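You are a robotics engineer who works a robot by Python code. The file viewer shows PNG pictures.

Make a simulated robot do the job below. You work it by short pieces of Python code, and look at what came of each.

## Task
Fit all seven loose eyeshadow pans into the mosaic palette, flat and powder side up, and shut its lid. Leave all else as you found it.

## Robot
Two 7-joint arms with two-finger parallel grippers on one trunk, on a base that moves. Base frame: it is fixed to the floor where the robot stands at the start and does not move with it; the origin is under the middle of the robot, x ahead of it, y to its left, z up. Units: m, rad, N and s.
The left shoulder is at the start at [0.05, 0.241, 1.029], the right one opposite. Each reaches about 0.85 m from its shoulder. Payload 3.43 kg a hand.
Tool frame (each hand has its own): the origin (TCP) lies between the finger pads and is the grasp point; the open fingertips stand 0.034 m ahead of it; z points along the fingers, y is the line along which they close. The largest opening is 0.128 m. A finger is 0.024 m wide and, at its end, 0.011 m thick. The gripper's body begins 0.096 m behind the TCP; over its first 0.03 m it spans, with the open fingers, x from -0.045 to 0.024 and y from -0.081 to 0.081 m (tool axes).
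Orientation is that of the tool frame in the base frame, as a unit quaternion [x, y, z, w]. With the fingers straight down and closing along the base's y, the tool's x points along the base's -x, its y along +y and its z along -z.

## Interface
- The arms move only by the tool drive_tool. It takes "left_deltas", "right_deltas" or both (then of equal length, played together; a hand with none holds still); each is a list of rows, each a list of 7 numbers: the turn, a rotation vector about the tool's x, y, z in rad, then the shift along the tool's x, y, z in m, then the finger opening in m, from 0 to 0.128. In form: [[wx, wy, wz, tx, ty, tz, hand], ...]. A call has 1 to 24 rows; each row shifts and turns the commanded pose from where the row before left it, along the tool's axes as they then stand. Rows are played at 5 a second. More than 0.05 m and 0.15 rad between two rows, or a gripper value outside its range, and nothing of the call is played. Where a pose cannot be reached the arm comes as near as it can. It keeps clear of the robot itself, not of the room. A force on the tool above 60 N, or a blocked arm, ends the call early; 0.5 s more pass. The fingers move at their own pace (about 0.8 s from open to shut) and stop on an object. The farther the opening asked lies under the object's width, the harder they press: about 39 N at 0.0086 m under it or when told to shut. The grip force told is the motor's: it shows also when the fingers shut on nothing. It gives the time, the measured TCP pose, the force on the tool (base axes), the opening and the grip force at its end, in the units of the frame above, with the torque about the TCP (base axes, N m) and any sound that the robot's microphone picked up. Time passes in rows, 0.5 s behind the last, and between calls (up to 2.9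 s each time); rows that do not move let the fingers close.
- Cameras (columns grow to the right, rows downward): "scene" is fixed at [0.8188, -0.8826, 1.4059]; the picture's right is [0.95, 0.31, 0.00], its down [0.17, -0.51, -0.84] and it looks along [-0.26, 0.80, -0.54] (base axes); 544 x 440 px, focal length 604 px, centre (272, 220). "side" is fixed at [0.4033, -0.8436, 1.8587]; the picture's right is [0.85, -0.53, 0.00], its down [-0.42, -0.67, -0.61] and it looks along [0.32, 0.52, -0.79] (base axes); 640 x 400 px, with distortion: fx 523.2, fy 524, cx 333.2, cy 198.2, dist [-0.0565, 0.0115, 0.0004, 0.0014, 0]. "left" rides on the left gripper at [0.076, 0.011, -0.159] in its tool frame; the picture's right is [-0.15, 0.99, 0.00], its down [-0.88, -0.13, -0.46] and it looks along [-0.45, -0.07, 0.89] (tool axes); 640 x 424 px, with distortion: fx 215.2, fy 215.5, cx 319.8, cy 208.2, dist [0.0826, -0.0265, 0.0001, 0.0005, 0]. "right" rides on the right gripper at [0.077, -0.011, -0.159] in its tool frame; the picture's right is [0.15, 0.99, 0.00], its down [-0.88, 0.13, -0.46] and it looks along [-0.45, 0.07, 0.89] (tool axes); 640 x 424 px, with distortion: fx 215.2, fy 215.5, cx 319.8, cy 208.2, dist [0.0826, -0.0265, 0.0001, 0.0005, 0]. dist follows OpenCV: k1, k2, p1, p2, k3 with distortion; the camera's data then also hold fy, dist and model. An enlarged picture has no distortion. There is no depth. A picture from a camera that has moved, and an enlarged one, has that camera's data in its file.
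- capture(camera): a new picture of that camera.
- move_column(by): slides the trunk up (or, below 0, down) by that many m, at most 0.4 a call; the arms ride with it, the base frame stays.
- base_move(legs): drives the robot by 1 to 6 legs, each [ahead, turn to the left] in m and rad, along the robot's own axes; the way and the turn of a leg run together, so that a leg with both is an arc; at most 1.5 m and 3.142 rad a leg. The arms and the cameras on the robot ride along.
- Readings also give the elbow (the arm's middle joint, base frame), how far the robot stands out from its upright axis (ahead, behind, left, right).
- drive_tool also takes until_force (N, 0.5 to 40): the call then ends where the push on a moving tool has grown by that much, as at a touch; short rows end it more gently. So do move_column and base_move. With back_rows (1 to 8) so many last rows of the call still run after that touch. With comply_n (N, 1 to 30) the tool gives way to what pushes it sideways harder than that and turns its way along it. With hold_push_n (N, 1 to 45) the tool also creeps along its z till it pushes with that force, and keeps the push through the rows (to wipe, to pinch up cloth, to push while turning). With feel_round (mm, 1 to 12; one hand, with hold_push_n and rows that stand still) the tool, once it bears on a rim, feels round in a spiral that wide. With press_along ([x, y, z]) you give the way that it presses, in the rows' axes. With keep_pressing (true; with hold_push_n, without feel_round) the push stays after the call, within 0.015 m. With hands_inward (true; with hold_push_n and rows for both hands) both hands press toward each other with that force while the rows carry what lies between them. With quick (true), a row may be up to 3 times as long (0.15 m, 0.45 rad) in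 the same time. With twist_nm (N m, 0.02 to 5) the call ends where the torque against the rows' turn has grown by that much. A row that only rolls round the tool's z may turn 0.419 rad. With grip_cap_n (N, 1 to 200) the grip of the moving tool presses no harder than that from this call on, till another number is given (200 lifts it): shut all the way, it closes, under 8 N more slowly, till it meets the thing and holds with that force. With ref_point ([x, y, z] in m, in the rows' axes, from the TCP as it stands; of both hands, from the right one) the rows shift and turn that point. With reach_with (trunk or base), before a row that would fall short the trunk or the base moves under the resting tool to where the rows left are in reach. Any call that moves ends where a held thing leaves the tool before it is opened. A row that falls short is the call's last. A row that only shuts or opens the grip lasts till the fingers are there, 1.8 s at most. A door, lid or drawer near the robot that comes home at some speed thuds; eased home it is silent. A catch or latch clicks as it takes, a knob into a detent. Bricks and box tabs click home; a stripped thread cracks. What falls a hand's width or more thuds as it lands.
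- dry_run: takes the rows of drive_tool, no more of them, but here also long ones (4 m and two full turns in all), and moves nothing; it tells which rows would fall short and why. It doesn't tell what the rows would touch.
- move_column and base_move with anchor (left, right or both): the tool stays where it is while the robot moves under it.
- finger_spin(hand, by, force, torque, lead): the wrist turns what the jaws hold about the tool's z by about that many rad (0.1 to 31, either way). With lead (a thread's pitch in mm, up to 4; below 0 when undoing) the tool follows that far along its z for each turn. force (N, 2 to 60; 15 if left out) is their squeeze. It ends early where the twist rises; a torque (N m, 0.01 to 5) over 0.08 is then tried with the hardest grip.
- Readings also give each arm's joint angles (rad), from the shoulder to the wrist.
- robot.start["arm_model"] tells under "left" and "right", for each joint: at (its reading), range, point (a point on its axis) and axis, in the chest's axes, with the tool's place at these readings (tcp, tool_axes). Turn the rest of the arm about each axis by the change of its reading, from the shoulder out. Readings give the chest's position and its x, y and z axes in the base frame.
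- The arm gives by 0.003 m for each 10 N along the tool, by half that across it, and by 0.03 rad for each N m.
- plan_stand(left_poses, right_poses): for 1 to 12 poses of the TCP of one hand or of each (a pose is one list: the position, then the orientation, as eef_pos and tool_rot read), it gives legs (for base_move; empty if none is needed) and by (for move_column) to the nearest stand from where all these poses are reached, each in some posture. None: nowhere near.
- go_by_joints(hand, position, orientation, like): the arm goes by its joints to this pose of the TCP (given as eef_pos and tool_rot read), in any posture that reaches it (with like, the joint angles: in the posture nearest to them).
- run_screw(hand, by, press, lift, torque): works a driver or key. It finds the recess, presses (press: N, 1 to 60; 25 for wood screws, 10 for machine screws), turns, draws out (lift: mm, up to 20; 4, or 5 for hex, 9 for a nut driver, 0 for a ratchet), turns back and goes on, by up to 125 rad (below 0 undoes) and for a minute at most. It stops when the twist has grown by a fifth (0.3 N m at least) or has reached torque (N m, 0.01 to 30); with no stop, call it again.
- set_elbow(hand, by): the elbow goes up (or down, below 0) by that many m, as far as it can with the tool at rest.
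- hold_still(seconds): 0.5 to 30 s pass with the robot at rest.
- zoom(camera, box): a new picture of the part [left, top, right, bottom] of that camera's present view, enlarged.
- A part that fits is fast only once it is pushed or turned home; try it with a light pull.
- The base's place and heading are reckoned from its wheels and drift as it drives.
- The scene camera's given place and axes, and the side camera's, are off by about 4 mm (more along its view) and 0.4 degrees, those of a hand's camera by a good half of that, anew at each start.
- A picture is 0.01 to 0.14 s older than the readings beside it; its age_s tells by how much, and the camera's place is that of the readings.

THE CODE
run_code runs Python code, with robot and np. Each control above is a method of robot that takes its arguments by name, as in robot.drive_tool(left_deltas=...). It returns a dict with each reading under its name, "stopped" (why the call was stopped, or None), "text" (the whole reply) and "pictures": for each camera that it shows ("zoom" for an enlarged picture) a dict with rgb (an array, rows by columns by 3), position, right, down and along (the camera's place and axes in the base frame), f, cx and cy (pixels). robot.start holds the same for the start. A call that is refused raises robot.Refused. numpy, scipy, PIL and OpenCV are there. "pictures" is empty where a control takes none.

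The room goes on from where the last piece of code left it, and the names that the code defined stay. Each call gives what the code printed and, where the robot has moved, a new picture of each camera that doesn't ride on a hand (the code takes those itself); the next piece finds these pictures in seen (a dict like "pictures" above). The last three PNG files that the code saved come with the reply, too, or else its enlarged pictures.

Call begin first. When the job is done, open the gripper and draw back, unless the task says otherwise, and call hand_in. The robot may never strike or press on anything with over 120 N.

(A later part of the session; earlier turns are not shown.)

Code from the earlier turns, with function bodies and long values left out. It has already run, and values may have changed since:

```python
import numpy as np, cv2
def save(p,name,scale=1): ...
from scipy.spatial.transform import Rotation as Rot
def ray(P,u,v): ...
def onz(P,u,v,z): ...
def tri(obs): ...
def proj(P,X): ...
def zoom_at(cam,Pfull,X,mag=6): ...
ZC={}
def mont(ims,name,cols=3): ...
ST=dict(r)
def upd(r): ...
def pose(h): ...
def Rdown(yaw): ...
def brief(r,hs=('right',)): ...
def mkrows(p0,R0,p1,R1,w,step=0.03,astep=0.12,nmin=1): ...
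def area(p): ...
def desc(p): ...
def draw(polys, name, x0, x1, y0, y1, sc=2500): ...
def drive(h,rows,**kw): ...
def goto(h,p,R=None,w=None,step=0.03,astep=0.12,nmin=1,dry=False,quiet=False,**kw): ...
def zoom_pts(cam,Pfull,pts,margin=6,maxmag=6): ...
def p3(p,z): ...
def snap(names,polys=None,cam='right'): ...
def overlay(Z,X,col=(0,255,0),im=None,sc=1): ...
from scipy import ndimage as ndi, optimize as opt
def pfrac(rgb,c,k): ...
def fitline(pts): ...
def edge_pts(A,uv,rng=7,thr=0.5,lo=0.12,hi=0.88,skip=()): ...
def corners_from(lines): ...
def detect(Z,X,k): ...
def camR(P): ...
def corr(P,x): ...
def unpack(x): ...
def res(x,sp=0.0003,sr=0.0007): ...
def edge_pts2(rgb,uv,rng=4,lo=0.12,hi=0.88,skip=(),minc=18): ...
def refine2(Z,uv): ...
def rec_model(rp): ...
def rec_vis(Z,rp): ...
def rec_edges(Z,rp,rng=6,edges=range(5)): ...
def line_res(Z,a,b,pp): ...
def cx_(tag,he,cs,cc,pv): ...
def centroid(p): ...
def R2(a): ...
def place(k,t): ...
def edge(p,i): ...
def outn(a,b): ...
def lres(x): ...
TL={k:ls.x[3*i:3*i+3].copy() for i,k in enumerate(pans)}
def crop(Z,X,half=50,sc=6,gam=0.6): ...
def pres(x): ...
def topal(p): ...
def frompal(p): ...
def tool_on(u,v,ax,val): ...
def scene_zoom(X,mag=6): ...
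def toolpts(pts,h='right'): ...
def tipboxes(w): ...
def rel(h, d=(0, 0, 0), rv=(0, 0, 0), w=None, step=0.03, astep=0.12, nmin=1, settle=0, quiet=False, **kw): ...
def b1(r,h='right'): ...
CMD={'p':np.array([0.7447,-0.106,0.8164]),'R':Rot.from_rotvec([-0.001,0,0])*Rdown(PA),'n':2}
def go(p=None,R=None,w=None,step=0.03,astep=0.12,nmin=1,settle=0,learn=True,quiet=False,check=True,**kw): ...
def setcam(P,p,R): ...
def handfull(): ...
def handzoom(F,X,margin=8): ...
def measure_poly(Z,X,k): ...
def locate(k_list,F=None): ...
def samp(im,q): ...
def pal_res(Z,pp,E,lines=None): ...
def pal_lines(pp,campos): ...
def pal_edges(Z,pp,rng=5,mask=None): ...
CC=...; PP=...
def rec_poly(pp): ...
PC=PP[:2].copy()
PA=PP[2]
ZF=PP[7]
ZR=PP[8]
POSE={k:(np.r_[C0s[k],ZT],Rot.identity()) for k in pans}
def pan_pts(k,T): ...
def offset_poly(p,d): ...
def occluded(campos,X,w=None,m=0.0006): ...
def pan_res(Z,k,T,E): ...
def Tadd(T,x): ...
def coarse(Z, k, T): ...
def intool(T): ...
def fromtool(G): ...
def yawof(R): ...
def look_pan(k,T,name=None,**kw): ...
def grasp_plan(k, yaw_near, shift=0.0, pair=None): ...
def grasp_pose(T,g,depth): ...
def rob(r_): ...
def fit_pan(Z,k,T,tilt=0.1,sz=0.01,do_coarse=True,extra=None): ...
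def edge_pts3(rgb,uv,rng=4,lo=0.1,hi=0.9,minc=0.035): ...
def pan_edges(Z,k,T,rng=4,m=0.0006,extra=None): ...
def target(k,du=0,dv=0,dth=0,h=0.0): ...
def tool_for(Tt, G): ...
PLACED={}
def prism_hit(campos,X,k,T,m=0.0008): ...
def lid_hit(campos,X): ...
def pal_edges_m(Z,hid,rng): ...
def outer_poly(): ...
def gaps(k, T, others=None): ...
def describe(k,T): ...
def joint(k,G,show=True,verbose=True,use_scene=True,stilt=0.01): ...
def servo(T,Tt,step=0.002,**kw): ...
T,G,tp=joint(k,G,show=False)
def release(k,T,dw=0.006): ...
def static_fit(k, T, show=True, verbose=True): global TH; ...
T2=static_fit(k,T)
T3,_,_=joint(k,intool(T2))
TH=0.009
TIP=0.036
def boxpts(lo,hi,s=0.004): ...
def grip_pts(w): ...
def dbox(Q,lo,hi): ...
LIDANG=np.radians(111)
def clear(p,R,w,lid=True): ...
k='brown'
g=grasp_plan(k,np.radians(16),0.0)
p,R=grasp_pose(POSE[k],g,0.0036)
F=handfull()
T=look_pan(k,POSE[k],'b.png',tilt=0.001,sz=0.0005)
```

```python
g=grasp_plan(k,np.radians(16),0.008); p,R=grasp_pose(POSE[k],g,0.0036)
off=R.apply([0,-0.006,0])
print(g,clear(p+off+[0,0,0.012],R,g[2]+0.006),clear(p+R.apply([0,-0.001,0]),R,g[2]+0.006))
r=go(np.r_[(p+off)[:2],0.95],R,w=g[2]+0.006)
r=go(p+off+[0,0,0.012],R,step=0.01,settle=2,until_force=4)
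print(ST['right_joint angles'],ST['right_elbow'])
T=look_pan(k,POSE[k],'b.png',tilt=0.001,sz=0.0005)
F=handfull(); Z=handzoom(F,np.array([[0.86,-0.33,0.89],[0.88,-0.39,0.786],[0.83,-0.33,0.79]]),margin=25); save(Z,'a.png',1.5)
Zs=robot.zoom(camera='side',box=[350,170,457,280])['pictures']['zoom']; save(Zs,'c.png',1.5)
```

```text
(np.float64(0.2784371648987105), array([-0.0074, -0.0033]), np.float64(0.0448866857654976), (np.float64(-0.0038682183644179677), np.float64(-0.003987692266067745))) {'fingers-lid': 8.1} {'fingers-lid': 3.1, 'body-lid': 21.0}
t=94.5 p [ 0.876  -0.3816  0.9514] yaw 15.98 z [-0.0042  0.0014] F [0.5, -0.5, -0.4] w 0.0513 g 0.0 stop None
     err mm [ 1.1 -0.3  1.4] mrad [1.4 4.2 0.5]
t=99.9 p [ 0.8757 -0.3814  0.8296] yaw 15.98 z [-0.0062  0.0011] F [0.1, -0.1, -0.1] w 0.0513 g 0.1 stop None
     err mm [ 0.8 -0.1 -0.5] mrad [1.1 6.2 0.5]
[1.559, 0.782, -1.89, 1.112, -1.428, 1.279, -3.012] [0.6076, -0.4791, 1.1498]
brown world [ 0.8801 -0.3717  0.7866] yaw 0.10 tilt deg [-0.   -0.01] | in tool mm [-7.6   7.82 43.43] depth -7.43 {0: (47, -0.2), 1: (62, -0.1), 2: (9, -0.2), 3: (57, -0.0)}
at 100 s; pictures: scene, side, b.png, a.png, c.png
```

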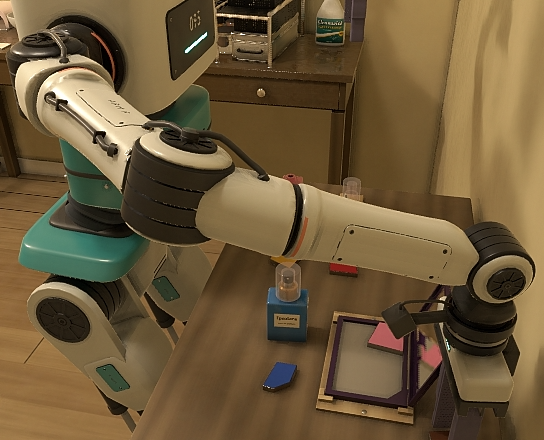

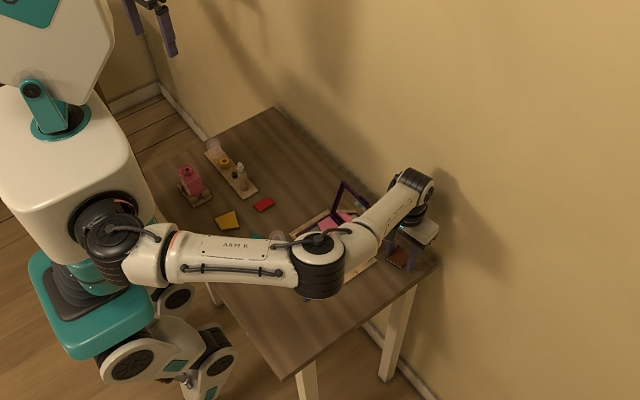

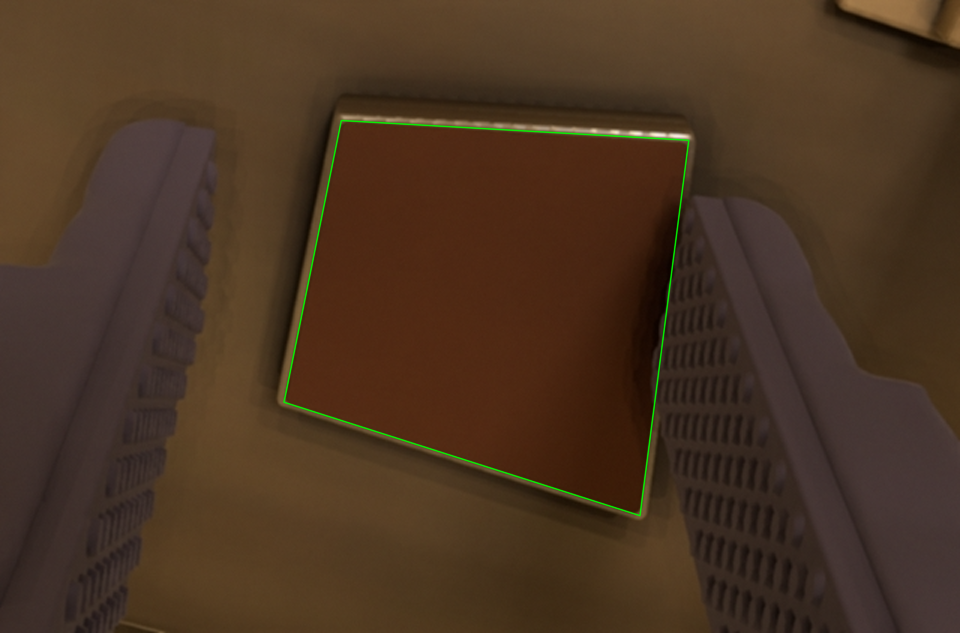

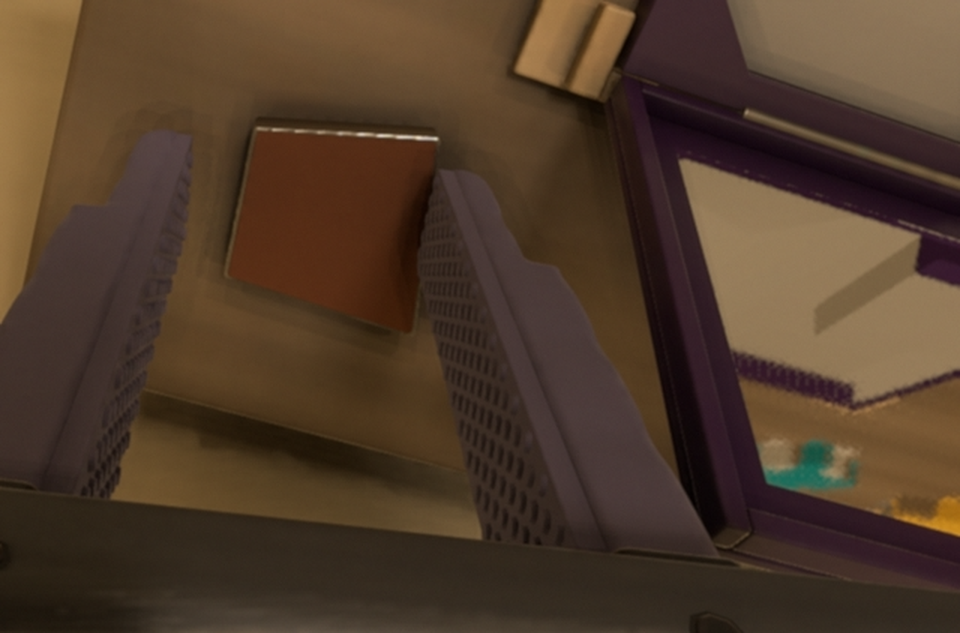

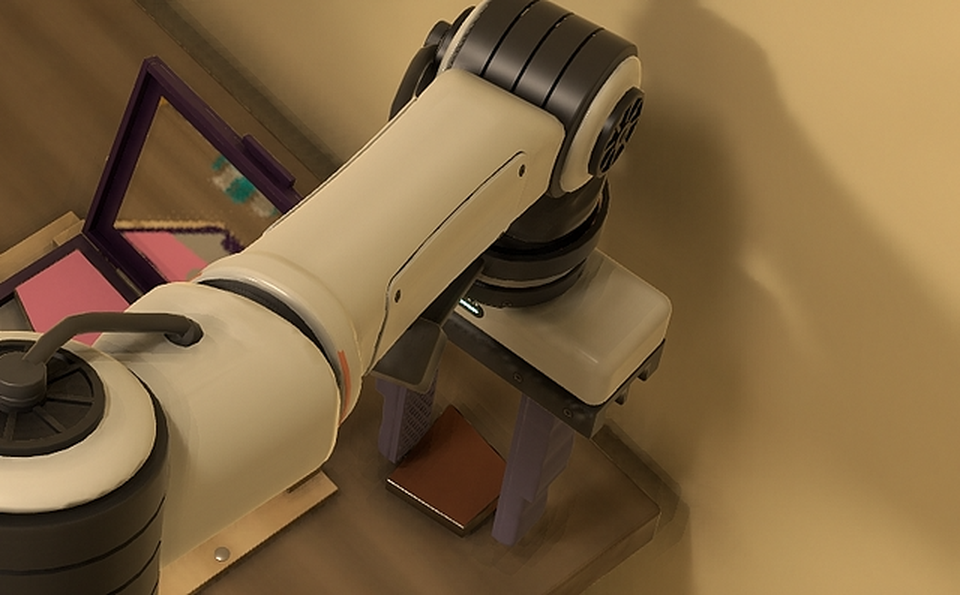

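```python
p,R=grasp_pose(T,g,0.0036); p=p+R.apply([0,-0.0005,0])
r=go(np.r_[p[:2],p[2]+0.0075],CMD['R'],step=0.0015,settle=2,learn=False,until_force=3)
T=look_pan(k,T,tilt=0.001,sz=0.001)
p,R=grasp_pose(T,g,0.0036); p=p+R.apply([0,-0.0003,0])
print(p-CMD['p'])
assert np.linalg.norm((p-CMD['p'])[:2])<0.002
r=go(p,CMD['R'],step=0.0015,settle=2,learn=False,until_force=3)
T=look_pan(k,T,'a.png',tilt=0.001,sz=0.001)
```

```text
t=101.5 p [ 0.8736 -0.3763  0.8272] yaw 15.98 z [-0.0062  0.0011] F [-0.3, 0.5, -0.6] w 0.0513 g 0.1 stop None
     err mm [ 0.7 -0.8  0.7] mrad [1.  5.3 0.5]
brown world [ 0.8798 -0.3718  0.7862] yaw 0.01 tilt deg [0.01 0.  ] | in tool mm [-7.71  1.7  40.34] depth -4.34 {0: (47, -0.2), 1: (62, 0.2), 2: (63, -0.1), 3: (58, 0.1)}
[-0.0004  0.0002 -0.0079]
t=103.3 p [ 0.873  -0.3742  0.8184] yaw 15.98 z [-0.0042  0.0014] F [0.1, -0.2, -0.5] w 0.0513 g 0.1 stop None
     err mm [ 0.5  1.2 -0.2] mrad [1.3 3.3 0.5]
brown world [ 0.8802 -0.3717  0.7866] yaw -0.04 tilt deg [0.01 0.  ] | in tool mm [-8.43  1.4  31.98] depth 4.02 {0: (48, -0.2), 1: (63, 0.1), 2: (63, -0.1), 3: (59, 0.1)}
at 103 s; pictures: scene, side, a.png
```

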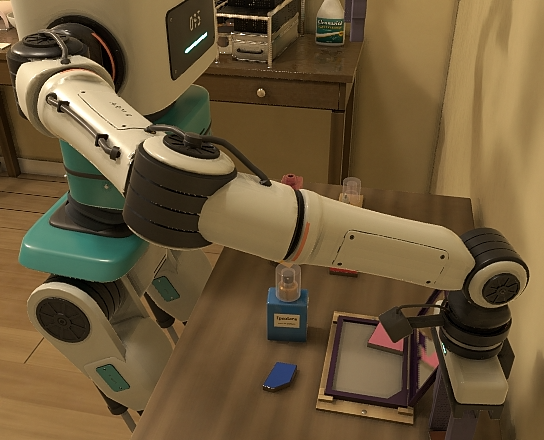

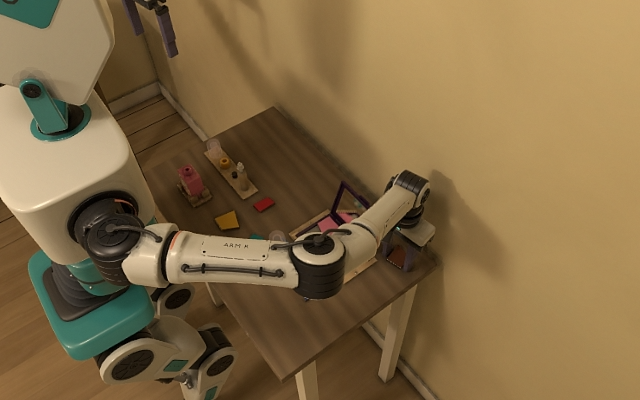

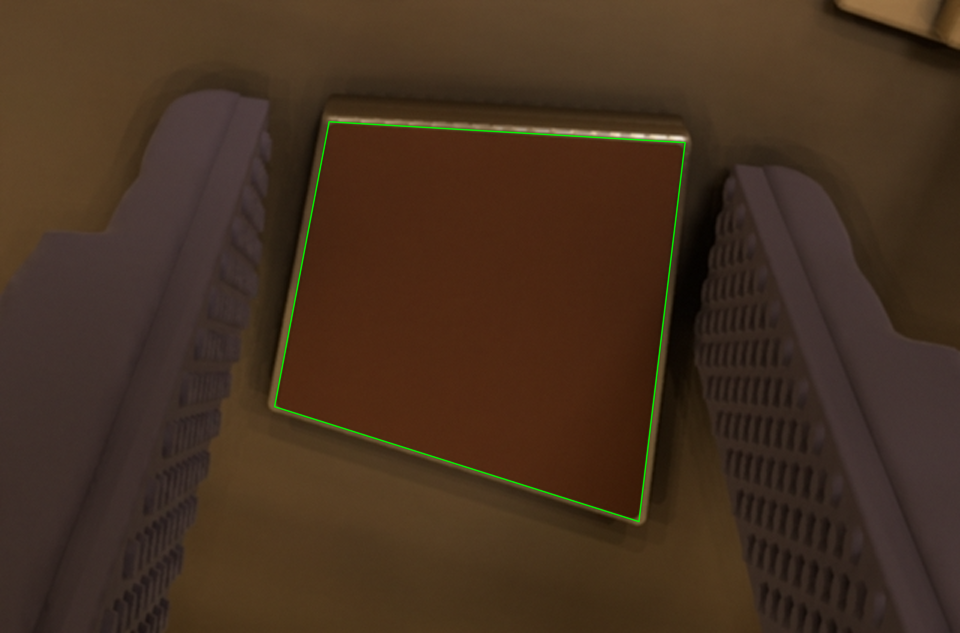

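```python
def grab(k,T):
    r=go(w=0.0,nmin=3,settle=2,grip_cap_n=10,learn=False)
    G=intool(T)
    r=go(CMD['p']+[0,0,0.012],step=0.004,settle=1,learn=False)
    T=look_pan(k,fromtool(G),'c.png',tilt=0.001,sz=0.001); G=intool(T)
    assert ST['right_grip_width']>0.02 and 0.0015<TIP-G[0][2]<0.007
    return T,G
T,G=grab(k,T)
r=go(CMD['p']+[0,-0.015,0.003],step=0.005)
r=go([CMD['p'][0],CMD['p'][1],0.97],step=0.02)
p,R=tool_for(target(k,0.0002,-0.001,h=0.014),G)
r=go([p[0],p[1],0.97],R,step=0.02,astep=0.08)
print(clear(p,R,0.05))
r=go(p,R,step=0.015,settle=2)
T,G,tp=joint(k,G)
```

```text
t=105.1 p [ 0.8729 -0.3742  0.8184] yaw 15.98 z [-0.0062  0.0011] F [0.3, 0.1, 0.1] w 0.0443 g 7.4 stop None
     err mm [ 0.4  1.2 -0.2] mrad [1.  5.3 0.5]
t=106.4 p [ 0.8739 -0.3752  0.8301] yaw 15.98 z [-0.0042  0.0014] F [0.3, -0.3, 0.4] w 0.0443 g 7.8 stop None
     err mm [ 1.4  0.2 -0.5] mrad [1.3 3.3 0.5]
brown world [ 0.8806 -0.372   0.7979] yaw 0.03 tilt deg [-0.01 -0.  ] | in tool mm [-8.74  1.   32.68] depth 3.32 {0: (28, -0.1), 1: (63, -0.1), 2: (61, 0.0), 3: (59, -0.1)}
t=107.8 p [ 0.8724 -0.3922  0.8346] yaw 15.98 z [-0.0062  0.0011] F [0.2, 1.6, -0.5] w 0.0443 g 7.7 stop None
     err mm [-0.1 -1.8  1. ] mrad [1.  5.3 0.5]
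t=109.6 p [ 0.873  -0.3904  0.9722] yaw 15.98 z [-0.0042  0.0014] F [-0.1, 0.6, -0.9] w 0.0443 g 7.3 stop None
     err mm [ 0.5 -0.   2.2] mrad [1.3 3.3 0.5]
t=112.4 p [ 0.7252 -0.2192  0.97  ] yaw 2.18 z [0.004  0.0001] F [0.1, 0.2, -0.1] w 0.0443 g 8.0 stop None
     err mm [-0.5 -0.6  0. ] mrad [ 0.1 -4.   7.3]
{}
t=114.7 p [ 0.7253 -0.2196  0.8408] yaw 1.60 z [0. 0.] F [-0.1, -0.6, 0.4] w 0.0443 g 8.1 stop None
     err mm [-0.4 -1.  -0.7] mrad [ 0.   0.  -2.7]
 tool off mm [ 0.14 -0.59 -0.88] mrad [-0.5 -0.7  1.5] | grip change mm [ 0.32  0.08 -0.77] deg [-0.42  0.06  0.01] depth 4.09
 hand {0: (30, -0.0), 1: (63, -0.0), 2: (63, -0.0), 3: (59, 0.0)} scene {0: (8, -0.3), 1: (34, 0.2), 2: (21, 0.0)}
 pal {'f0': (38, 0.0), 'f1': (13, -0.0), 't4': (78, -0.3), 'o0': (55, 0.0)} {'pink': [-0.3, -0.2, -0.1]}
brown off nominal u -0.09 v -1.64 th 0.06 | height 13.80 tilt [-0.03 -0.37] gaps {'N': 0.36, 'L': 2.32, 'pink': 0.96}
at 115 s; pictures: scene, side, c.png, a.png, b.png
```

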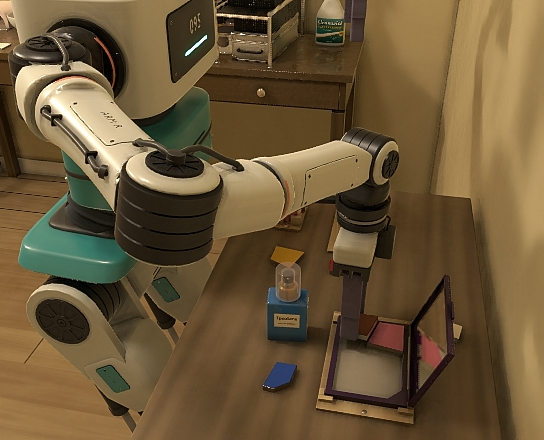

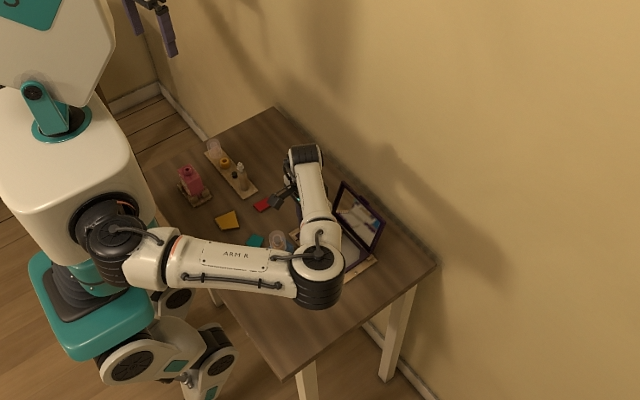

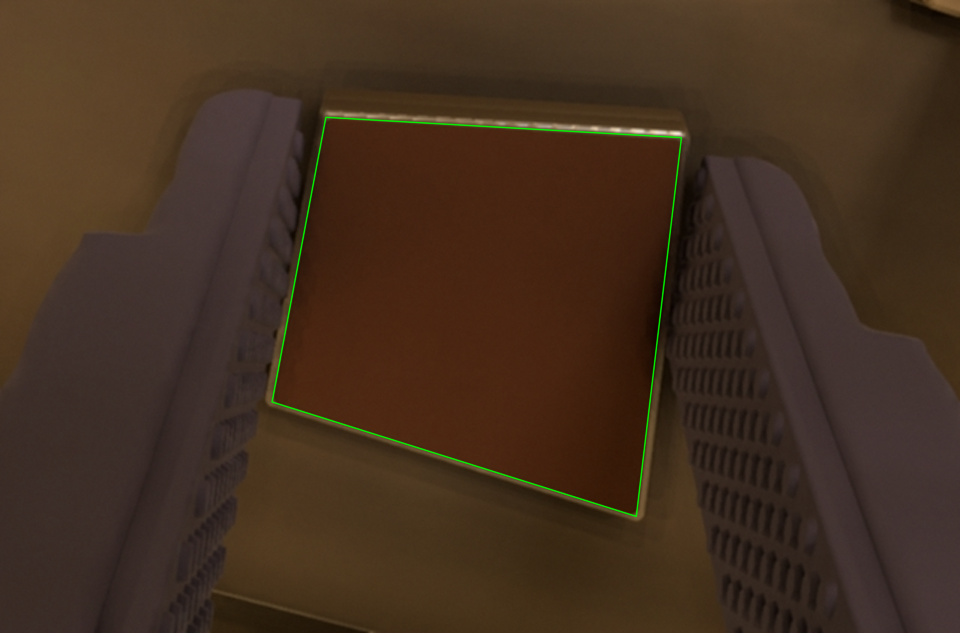

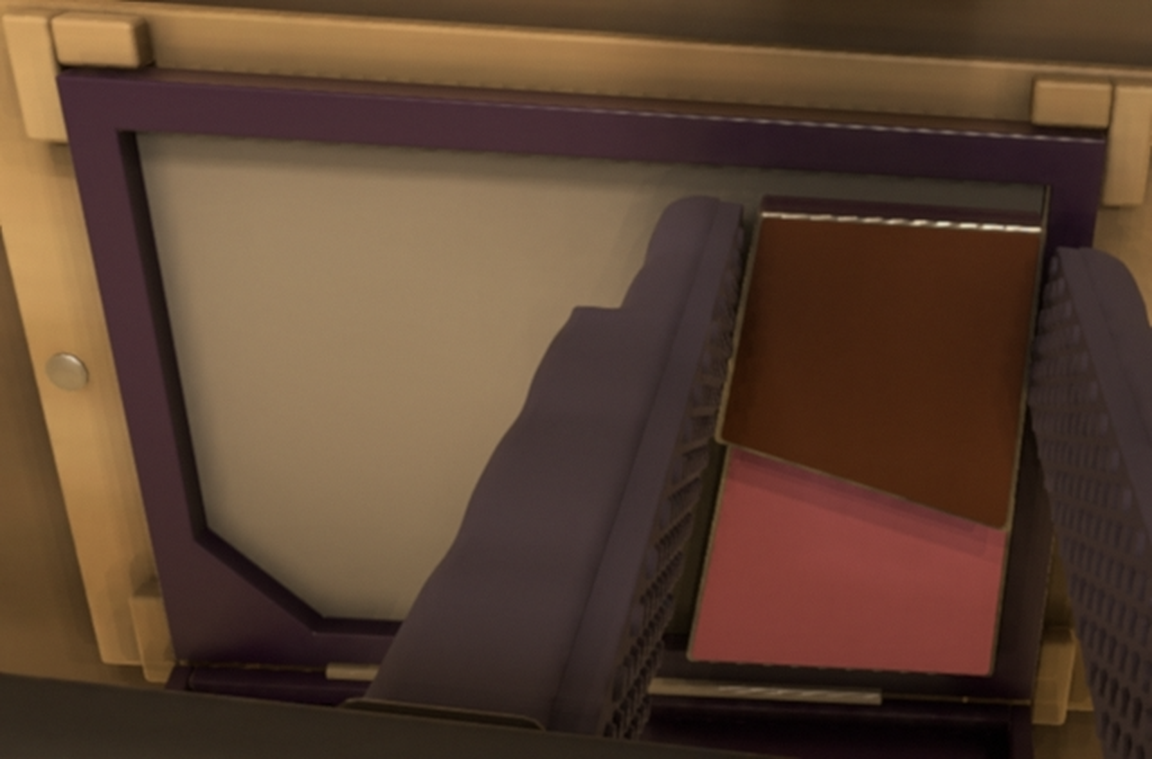

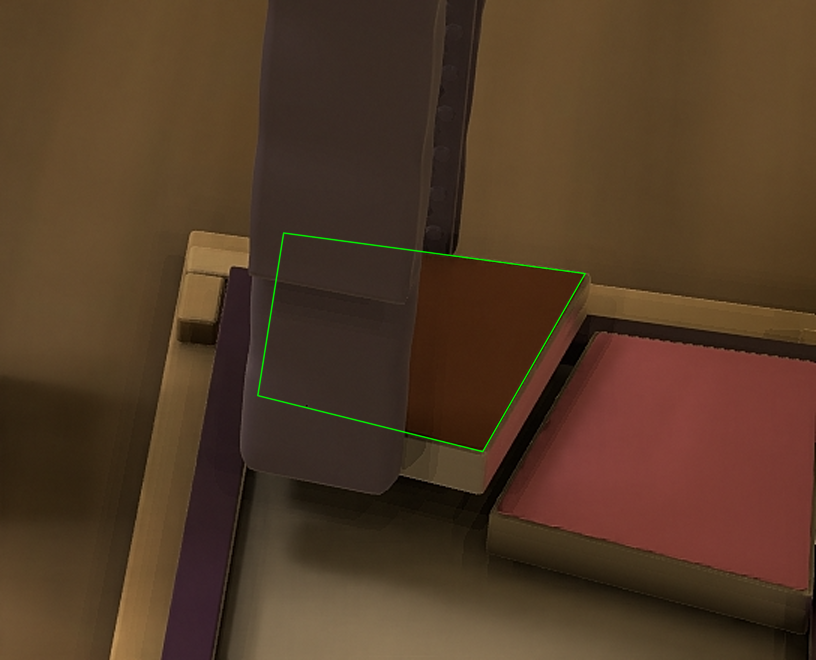

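```python
def stage(k,du,dv,h,dth=0.0,mingap=0.25,tol=0.0006,tries=4,show=False):
    global T,G,tp
    for i in range(tries):
        Tt=target(k,du,dv,dth,h)
        if i>0 and abs(T[0][2]-Tt[0][2])<0.0008: Tt[0][2]=T[0][2]
        r=servo(T,Tt,step=0.001,quiet=True)
        T,G,tp=joint(k,G,show=show,verbose=False); Fz=r['right_force']; print('    F',Fz,'w',r['right_grip_width'],'depth %.2f'%((TIP-G[0][2])*1000))
        if np.linalg.norm(Fz)>2.5 or r['stopped']: print('FORCE'); return False
        e=topal(T[0])[0]-TL[k][:2]-[du,dv]
        if min(gaps(k,T).values())>=mingap and np.abs(e).max()<tol: return True
    return False
ok=stage(k,0.0003,-0.0003,0.0108,mingap=0.4) and stage(k,0.0003,-0.0003,0.0065,mingap=0.35) and stage(k,0.0001,0.0001,0.0025,mingap=0.0,show=True)
print(ok)
```

```text
brown off nominal u 0.72 v 0.06 th 0.01 | height 11.69 tilt [ 0.07 -0.26] gaps {'N': 1.2, 'L': 0.59, 'pink': 0.67}
    F [-1.2, 0.2, -0.9] w 0.0443 depth 4.21
brown off nominal u -1.28 v -0.27 th 0.03 | height 5.79 tilt [ 0.1  -0.36] gaps {'N': -0.81, 'L': 0.93, 'pink': 2.5}
    F [-0.5, -0.1, -1.1] w 0.0443 depth 4.20
brown off nominal u 0.90 v -0.73 th 0.07 | height 5.58 tilt [ 0.08 -0.46] gaps {'N': 1.35, 'L': 1.41, 'pink': 0.26}
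    F [-0.3, 0.1, 0.4] w 0.0443 depth 4.14
brown off nominal u 0.91 v -0.71 th 0.03 | height 6.55 tilt [ 0.1  -0.47] gaps {'N': 1.38, 'L': 1.38, 'pink': 0.26}
    F [0.0, 0.8, -0.2] w 0.0443 depth 4.21
brown off nominal u -0.33 v -0.00 th 0.02 | height 6.43 tilt [ 0.1  -0.45] gaps {'N': 0.14, 'L': 0.66, 'pink': 1.66}
    F [-0.3, 0.8, -0.9] w 0.0443 depth 4.20
False
at 121 s; pictures: scene, side, 319_zoom.png, 320_zoom.png, 321_zoom.png
```

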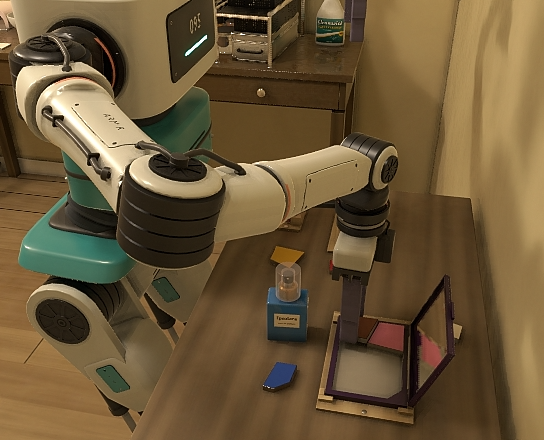

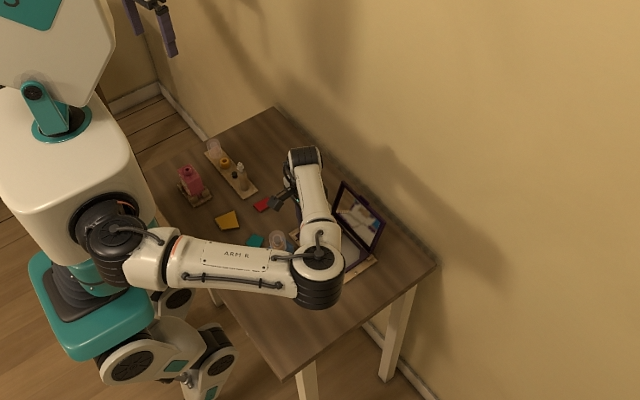

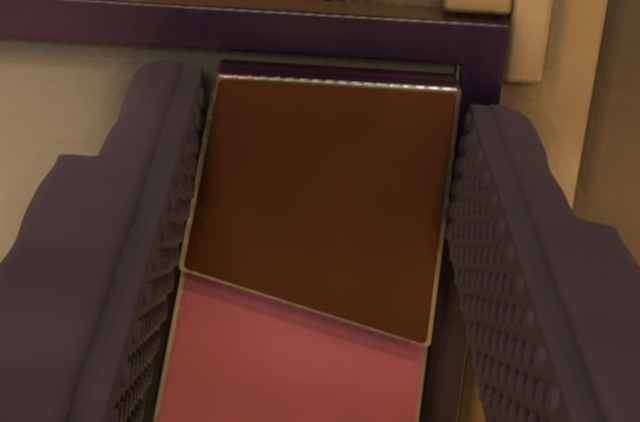

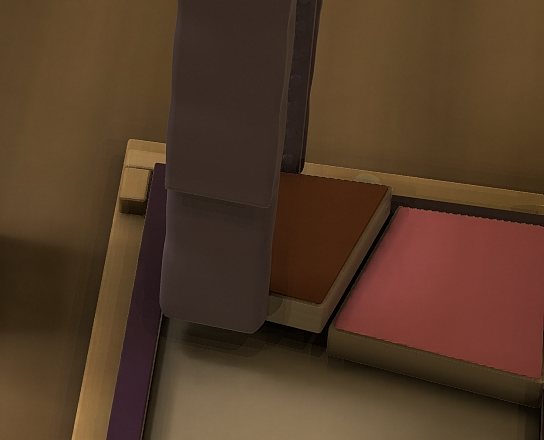

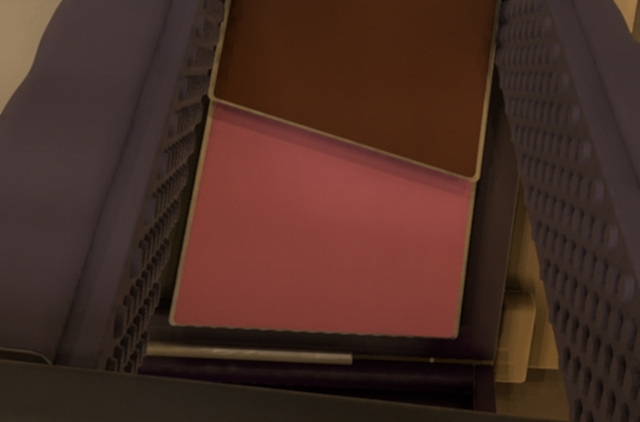

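```python
def nudge(du=0,dv=0,dz=0,step=0.001,show=False,settle=3):
    global T,G,tp
    r=go(CMD['p']+np.r_[R2(PA)@[du,dv],dz],step=step,settle=settle,learn=False,check=False,quiet=True)
    T,G,tp=joint(k,G,show=show,verbose=False); print('    F',r['right_force'],'w',r['right_grip_width'],'depth %.2f'%((TIP-G[0][2])*1000),'tool off',((tp[0]-CMD['p'])*1000).round(2),r['stopped'])
    return r
r=nudge(0.0008,-0.0001,0)
if gaps(k,T)['N']>0.3 and gaps(k,T)['L']>0.3: r=nudge(0,0,-0.003,step=0.0005,show=True)
```

```text
brown off nominal u 0.73 v 0.33 th -0.02 | height 7.42 tilt [ 0.17 -0.29] gaps {'N': 1.22, 'L': 0.31, 'pink': 0.75}
    F [0.6, 1.4, -0.6] w 0.0443 depth 4.28 tool off [-0.07 -0.28 -0.17] None
brown off nominal u 1.51 v -0.26 th -0.03 | height 4.83 tilt [0.37 0.02] gaps {'N': 2.0, 'L': 0.9, 'pink': -0.16}
    F [-0.1, -0.4, -1.6] w 0.0443 depth 4.14 tool off [ 0.87 -0.61  0.43] None
at 124 s; pictures: scene, side, a.png, b.png
```

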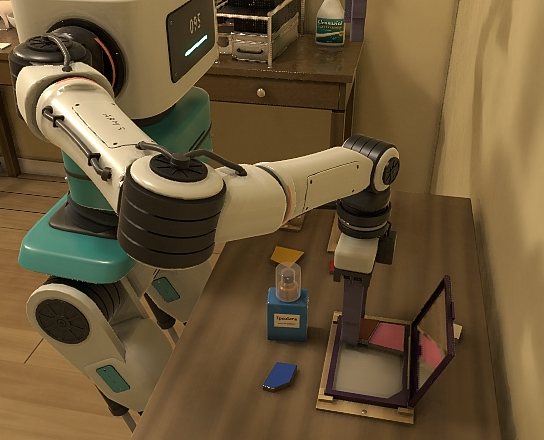

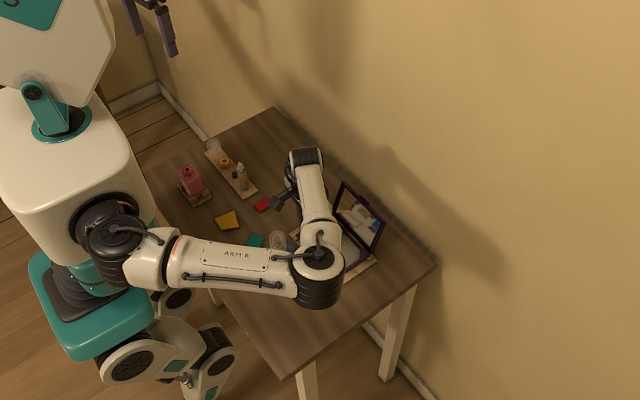

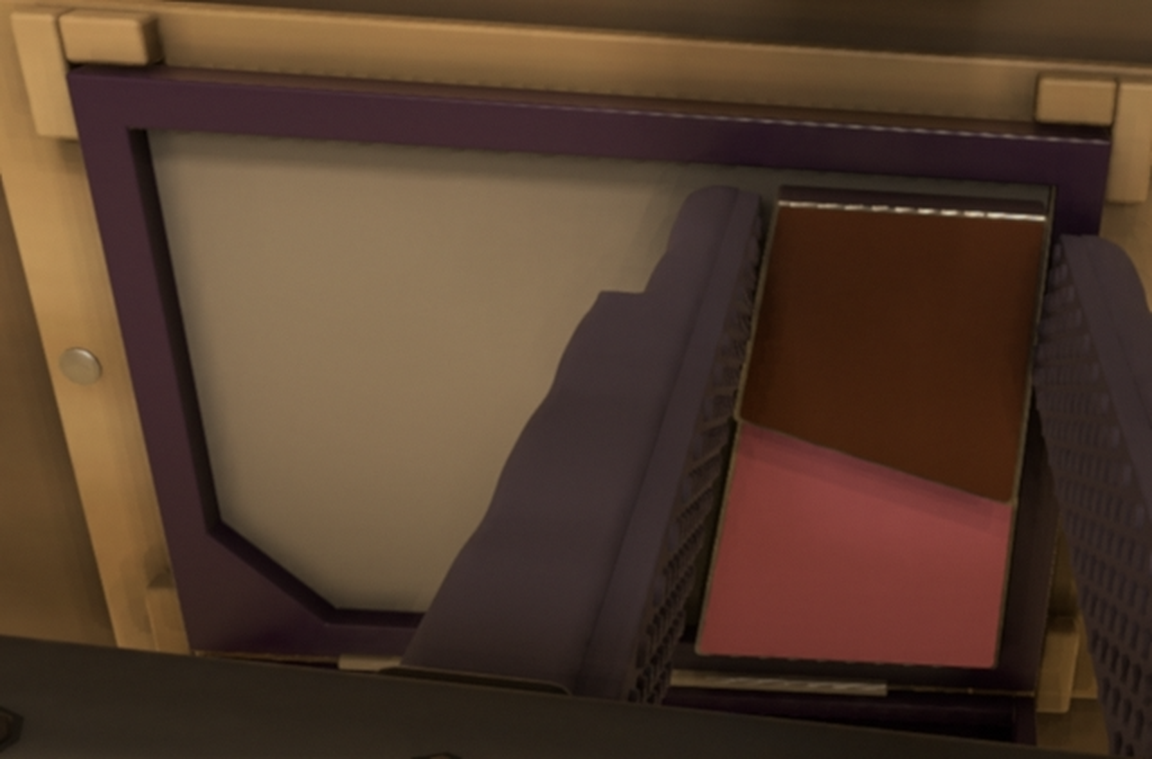

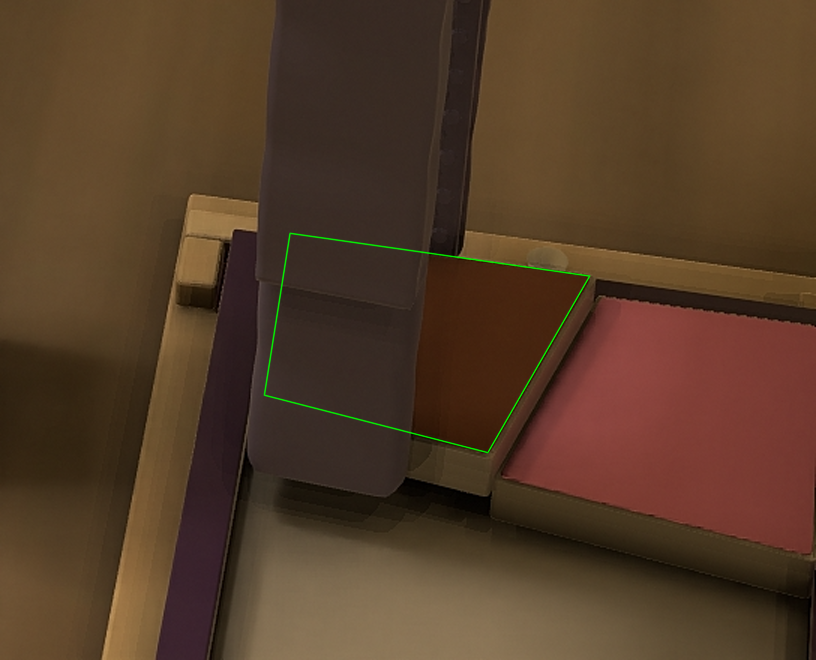

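```python
r=nudge(-0.0003,0,-0.0018,step=0.0005)
r=nudge(-0.0005,0.0004,-(T[0][2]-ZF-TH-0.0012),step=0.0005)
```

```text
brown off nominal u 0.30 v 0.39 th 0.02 | height 2.50 tilt [ 0.35 -0.5 ] gaps {'N': 0.77, 'L': 0.27, 'pink': 1.17}
    F [0.6, 0.3, 0.2] w 0.0443 depth 4.11 tool off [-0.15 -0.1  -0.07] None
brown off nominal u 0.16 v 1.34 th 0.09 | height 0.76 tilt [ 0.28 -0.49] gaps {'N': 0.6, 'L': -0.65, 'pink': 1.55}
    F [1.0, -1.0, -0.2] w 0.0443 depth 4.27 tool off [ 0.14  0.54 -0.69] None
at 127 s; pictures: scene, side, 345_zoom.png, 346_zoom.png, 347_zoom.png
```

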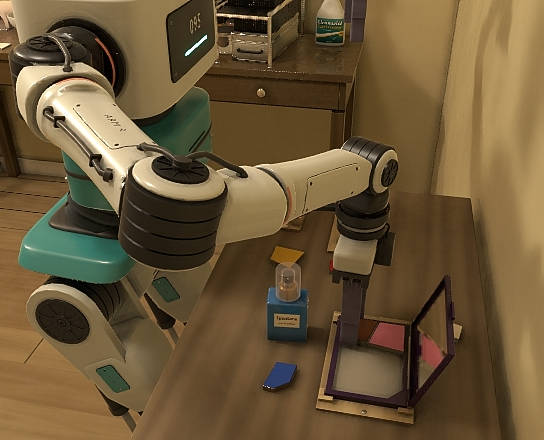

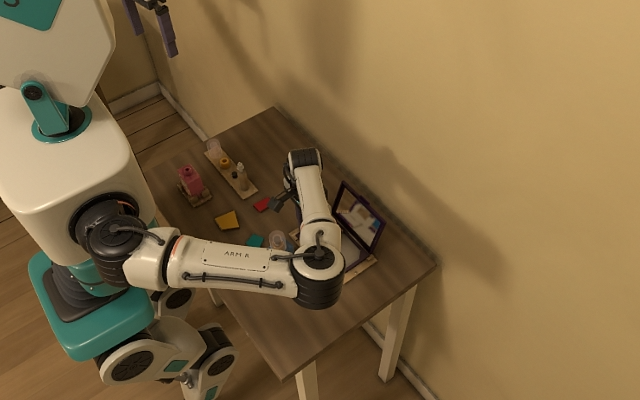

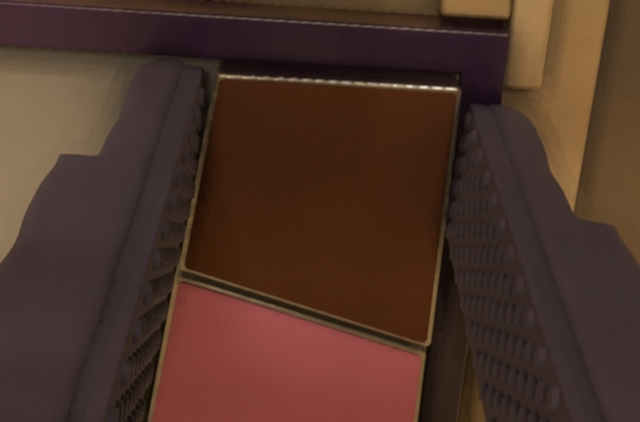

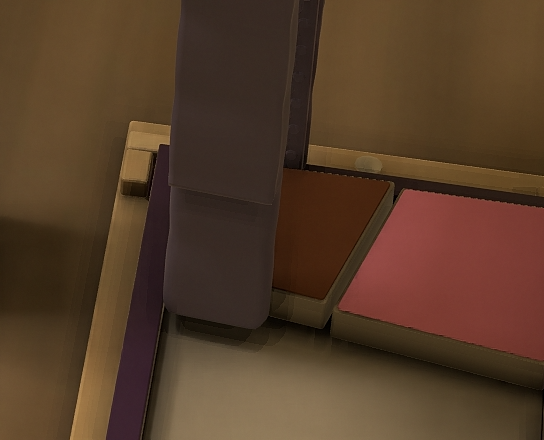

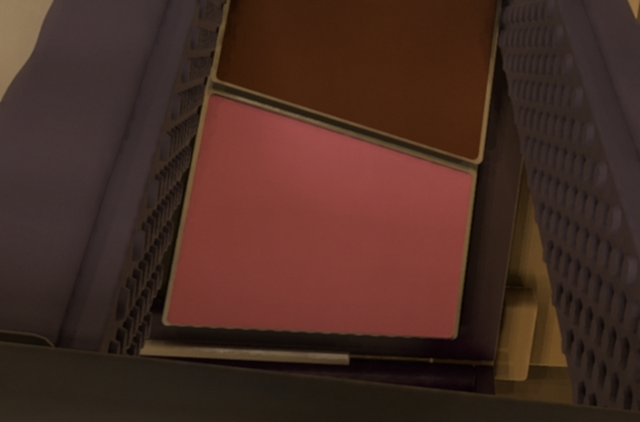

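```python
r=release(k,T)
r=go(CMD['p']+[0,0,0.02],step=0.004,settle=0)
r=go([0.73,-0.25,0.97],Rdown(PA),w=0.08,step=0.02,settle=1)
PLACED[k]=(np.r_[T[0][:2],ZF+TH],Rot.from_euler('z',yawof(T[1])))
SC_REF=[corr(ZC[c_],CC) for c_ in('c_nl','c_fl','c_nr','c_fr')]
def survey(show=True,free=False,hand=True):
    # palette pose and placed pans from the scene camera and the hand camera above
    global PP,PC,PA
    p=rec_poly(PP); Zs=[scene_zoom(np.r_[q,ZR]) for q in (p[0],(p[1]+p[2])/2,p[3],p[4])]
    F=handfull(); Zp=handzoom(F,p3(outer_poly(),ZR),margin=4); ks_=list(PLACED)
    Zh={k2:handzoom(F,pan_pts(k2,PLACED[k2]),margin=10) for k2 in ks_}; Zc={k2:scene_zoom(PLACED[k2][0]) for k2 in ks_}
    p0,R0=CMD['p'].copy(),CMD['R']; PP0=PP.copy(); T0=dict(PLACED); x=np.zeros(9+6*len(ks_))
    def st(x):
        pp=PP0.copy(); pp[:3]+=x[6:9]
        return p0+x[:3],Rot.from_rotvec(x[3:6])*R0,pp,{k2:Tadd(T0[k2],x[9+6*i:15+6*i]) for i,k2 in enumerate(ks_)}
    try:
      for it,rng in enumerate((9,5,3)):
        pt,Rt,PP,Ts=st(x)
        def hid(c_,X,pansalso=True):
            h=occluded(c_,X,m=0.002)|lid_hit(c_,X)
            if pansalso:
                for k2,T2 in Ts.items(): h|=prism_hit(c_,X,k2,T2,0.002)
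            return h
        Es=[pal_edges_m(Z,hid,min(rng,5)) for Z in Zs]; Ep=pal_edges_m(setcam(Zp,pt,Rt),hid,rng)
        Eh={k2:pan_edges(setcam(Zh[k2],pt,Rt),k2,Ts[k2],rng,extra=lid_hit) for k2 in ks_}; Ec={k2:pan_edges(Zc[k2],k2,Ts[k2],min(rng,6),m=0.002,extra=lid_hit) for k2 in ks_}
        sc=(3,1.2,0.7)[it]
        def f(x):
            pt,Rt,pp,Ts=st(x); o=[pal_res(Z,pp,E) for Z,E in zip(Zs,Es)]+[pal_res(setcam(Zp,pt,Rt),pp,Ep)]; pr=[x[:3]/0.003,x[3:6]/0.005,x[6:8]/0.001,[x[8]/0.005]]
            for i,k2 in enumerate(ks_):
                o+=[pan_res(setcam(Zh[k2],pt,Rt),k2,Ts[k2],Eh[k2]),pan_res(Zc[k2],k2,Ts[k2],Ec[k2])]
                pr+=[[(Ts[k2][0][2]-ZF-TH)/(0.003 if free else 0.00005)],Ts[k2][1].apply([0,0,1])[:2]/(0.1 if free else 0.0005),x[9+6*i:11+6*i]/0.003]
            return np.r_[rob(np.concatenate(o)/sc),np.concatenate(pr)]
        x=opt.least_squares(f,x,x_scale=[.001]*3+[.01]*3+[.001,.001,.01]+([.001]*3+[.01]*3)*len(ks_),max_nfev=25).x
    finally: PP=PP0
    pt,Rt,pp,Ts=st(x); md=lambda Z,a,b,pts:round(float(np.median(line_res(Z,a,b,pts))),1)
    print('palette moved mm',(x[6:8]*1000).round(2),'deg %.2f'%np.degrees(x[8]),[{i:md(Z,*pal_lines(pp,Z['position'])[i][:2],q) for i,q in E.items()} for Z,E in zip(Zs+[setcam(Zp,pt,Rt)],Es+[Ep])])
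    if not free:
        PP=pp; PC=PP[:2].copy(); PA=PP[2]; PLACED.update(Ts)
    for k2 in ks_:
        describe(k2,Ts[k2]); X=pan_pts(k2,Ts[k2]); print('     res hand',[md(setcam(Zh[k2],pt,Rt),*edge(X,i),q) for i,q in Eh[k2].items()],'scene',[md(Zc[k2],*edge(X,i),q) for i,q in Ec[k2].items()])
    if show:
        save(Zp,'a.png',1.8); save(scene_zoom(np.r_[PC,ZR],4.3),'b.png',1.8)
    return Ts
Ts=survey(); Ts=survey(show=False,free=True)
```

```text
t=128.4 p [ 0.7268 -0.217   0.8273] yaw 1.60 z [0. 0.] F [0.2, -0.7, 0.1] w 0.0502 g 0.0 stop None
     err mm [ 1.1 -0.4 -0.7] mrad [0. 0. 1.]
t=129.9 p [ 0.7259 -0.2168  0.8481] yaw 1.60 z [-0.     0.002] F [0.3, -0.2, -0.8] w 0.0502 g 0.1 stop None
     err mm [ 0.2 -0.2  0.1] mrad [2. 0. 1.]
t=131.7 p [ 0.7293 -0.2505  0.9707] yaw 6.07 z [0.0037 0.0062] F [0.8, 0.5, 0.9] w 0.0802 g 0.1 stop None
     err mm [-0.7 -0.5  0.7] mrad [ 6.2 -3.7 -3.4]
palette moved mm [0.26 0.39] deg -0.20 [{'t0': 0.1, 'o3': 0.0}, {'t0': 0.1, 't1': -0.1}, {'o2': -0.4}, {'o2': -0.3, 'o3': 0.3}, {'f0': 0.1, 'f2': 0.0, 't4': -0.5, 'o0': -0.3, 'o2': 0.5}]
pink off nominal u 0.43 v 0.25 th 0.19 | height -0.03 tilt [-0.   -0.01] gaps {'F': 0.05, 'L': 0.45, 'brown': 1.78}
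     res hand [0.0, -0.0, -0.1, -0.5] scene [0.2, -0.5, 0.3, -0.1]
brown off nominal u 0.08 v 0.52 th 0.19 | height 0.00 tilt [-0.   -0.01] gaps {'N': 0.49, 'L': 0.12, 'pink': 1.78}
     res hand [0.1, 0.4, 0.2, 0.6] scene [-1.6, 0.6, -0.6, 0.5]
palette moved mm [0.   0.03] deg -0.01 [{'t0': -0.0, 'o3': -0.0}, {'t0': -0.1, 't1': -0.2}, {'o2': -0.2}, {'o2': -0.2, 'o3': 0.2}, {'f0': 0.2, 'f2': -0.0, 't4': -0.5, 'o0': -0.2, 'o2': 0.1}]
pink off nominal u 0.45 v 0.48 th 0.20 | height -0.31 tilt [-0.07 -0.22] gaps {'F': 0.03, 'L': 0.21, 'brown': 1.73}
     res hand [0.0, -0.1, -0.1, -0.2] scene [0.1, -0.1, 0.2, 0.0]
brown off nominal u 0.08 v 0.85 th 0.18 | height -0.32 tilt [-0.14 -0.58] gaps {'N': 0.5, 'L': -0.2, 'pink': 1.88}
     res hand [0.1, 0.4, 0.2, 0.5] scene [-0.8, 0.5, -0.0, 0.4]
at 132 s; pictures: scene, side, a.png, b.png
```

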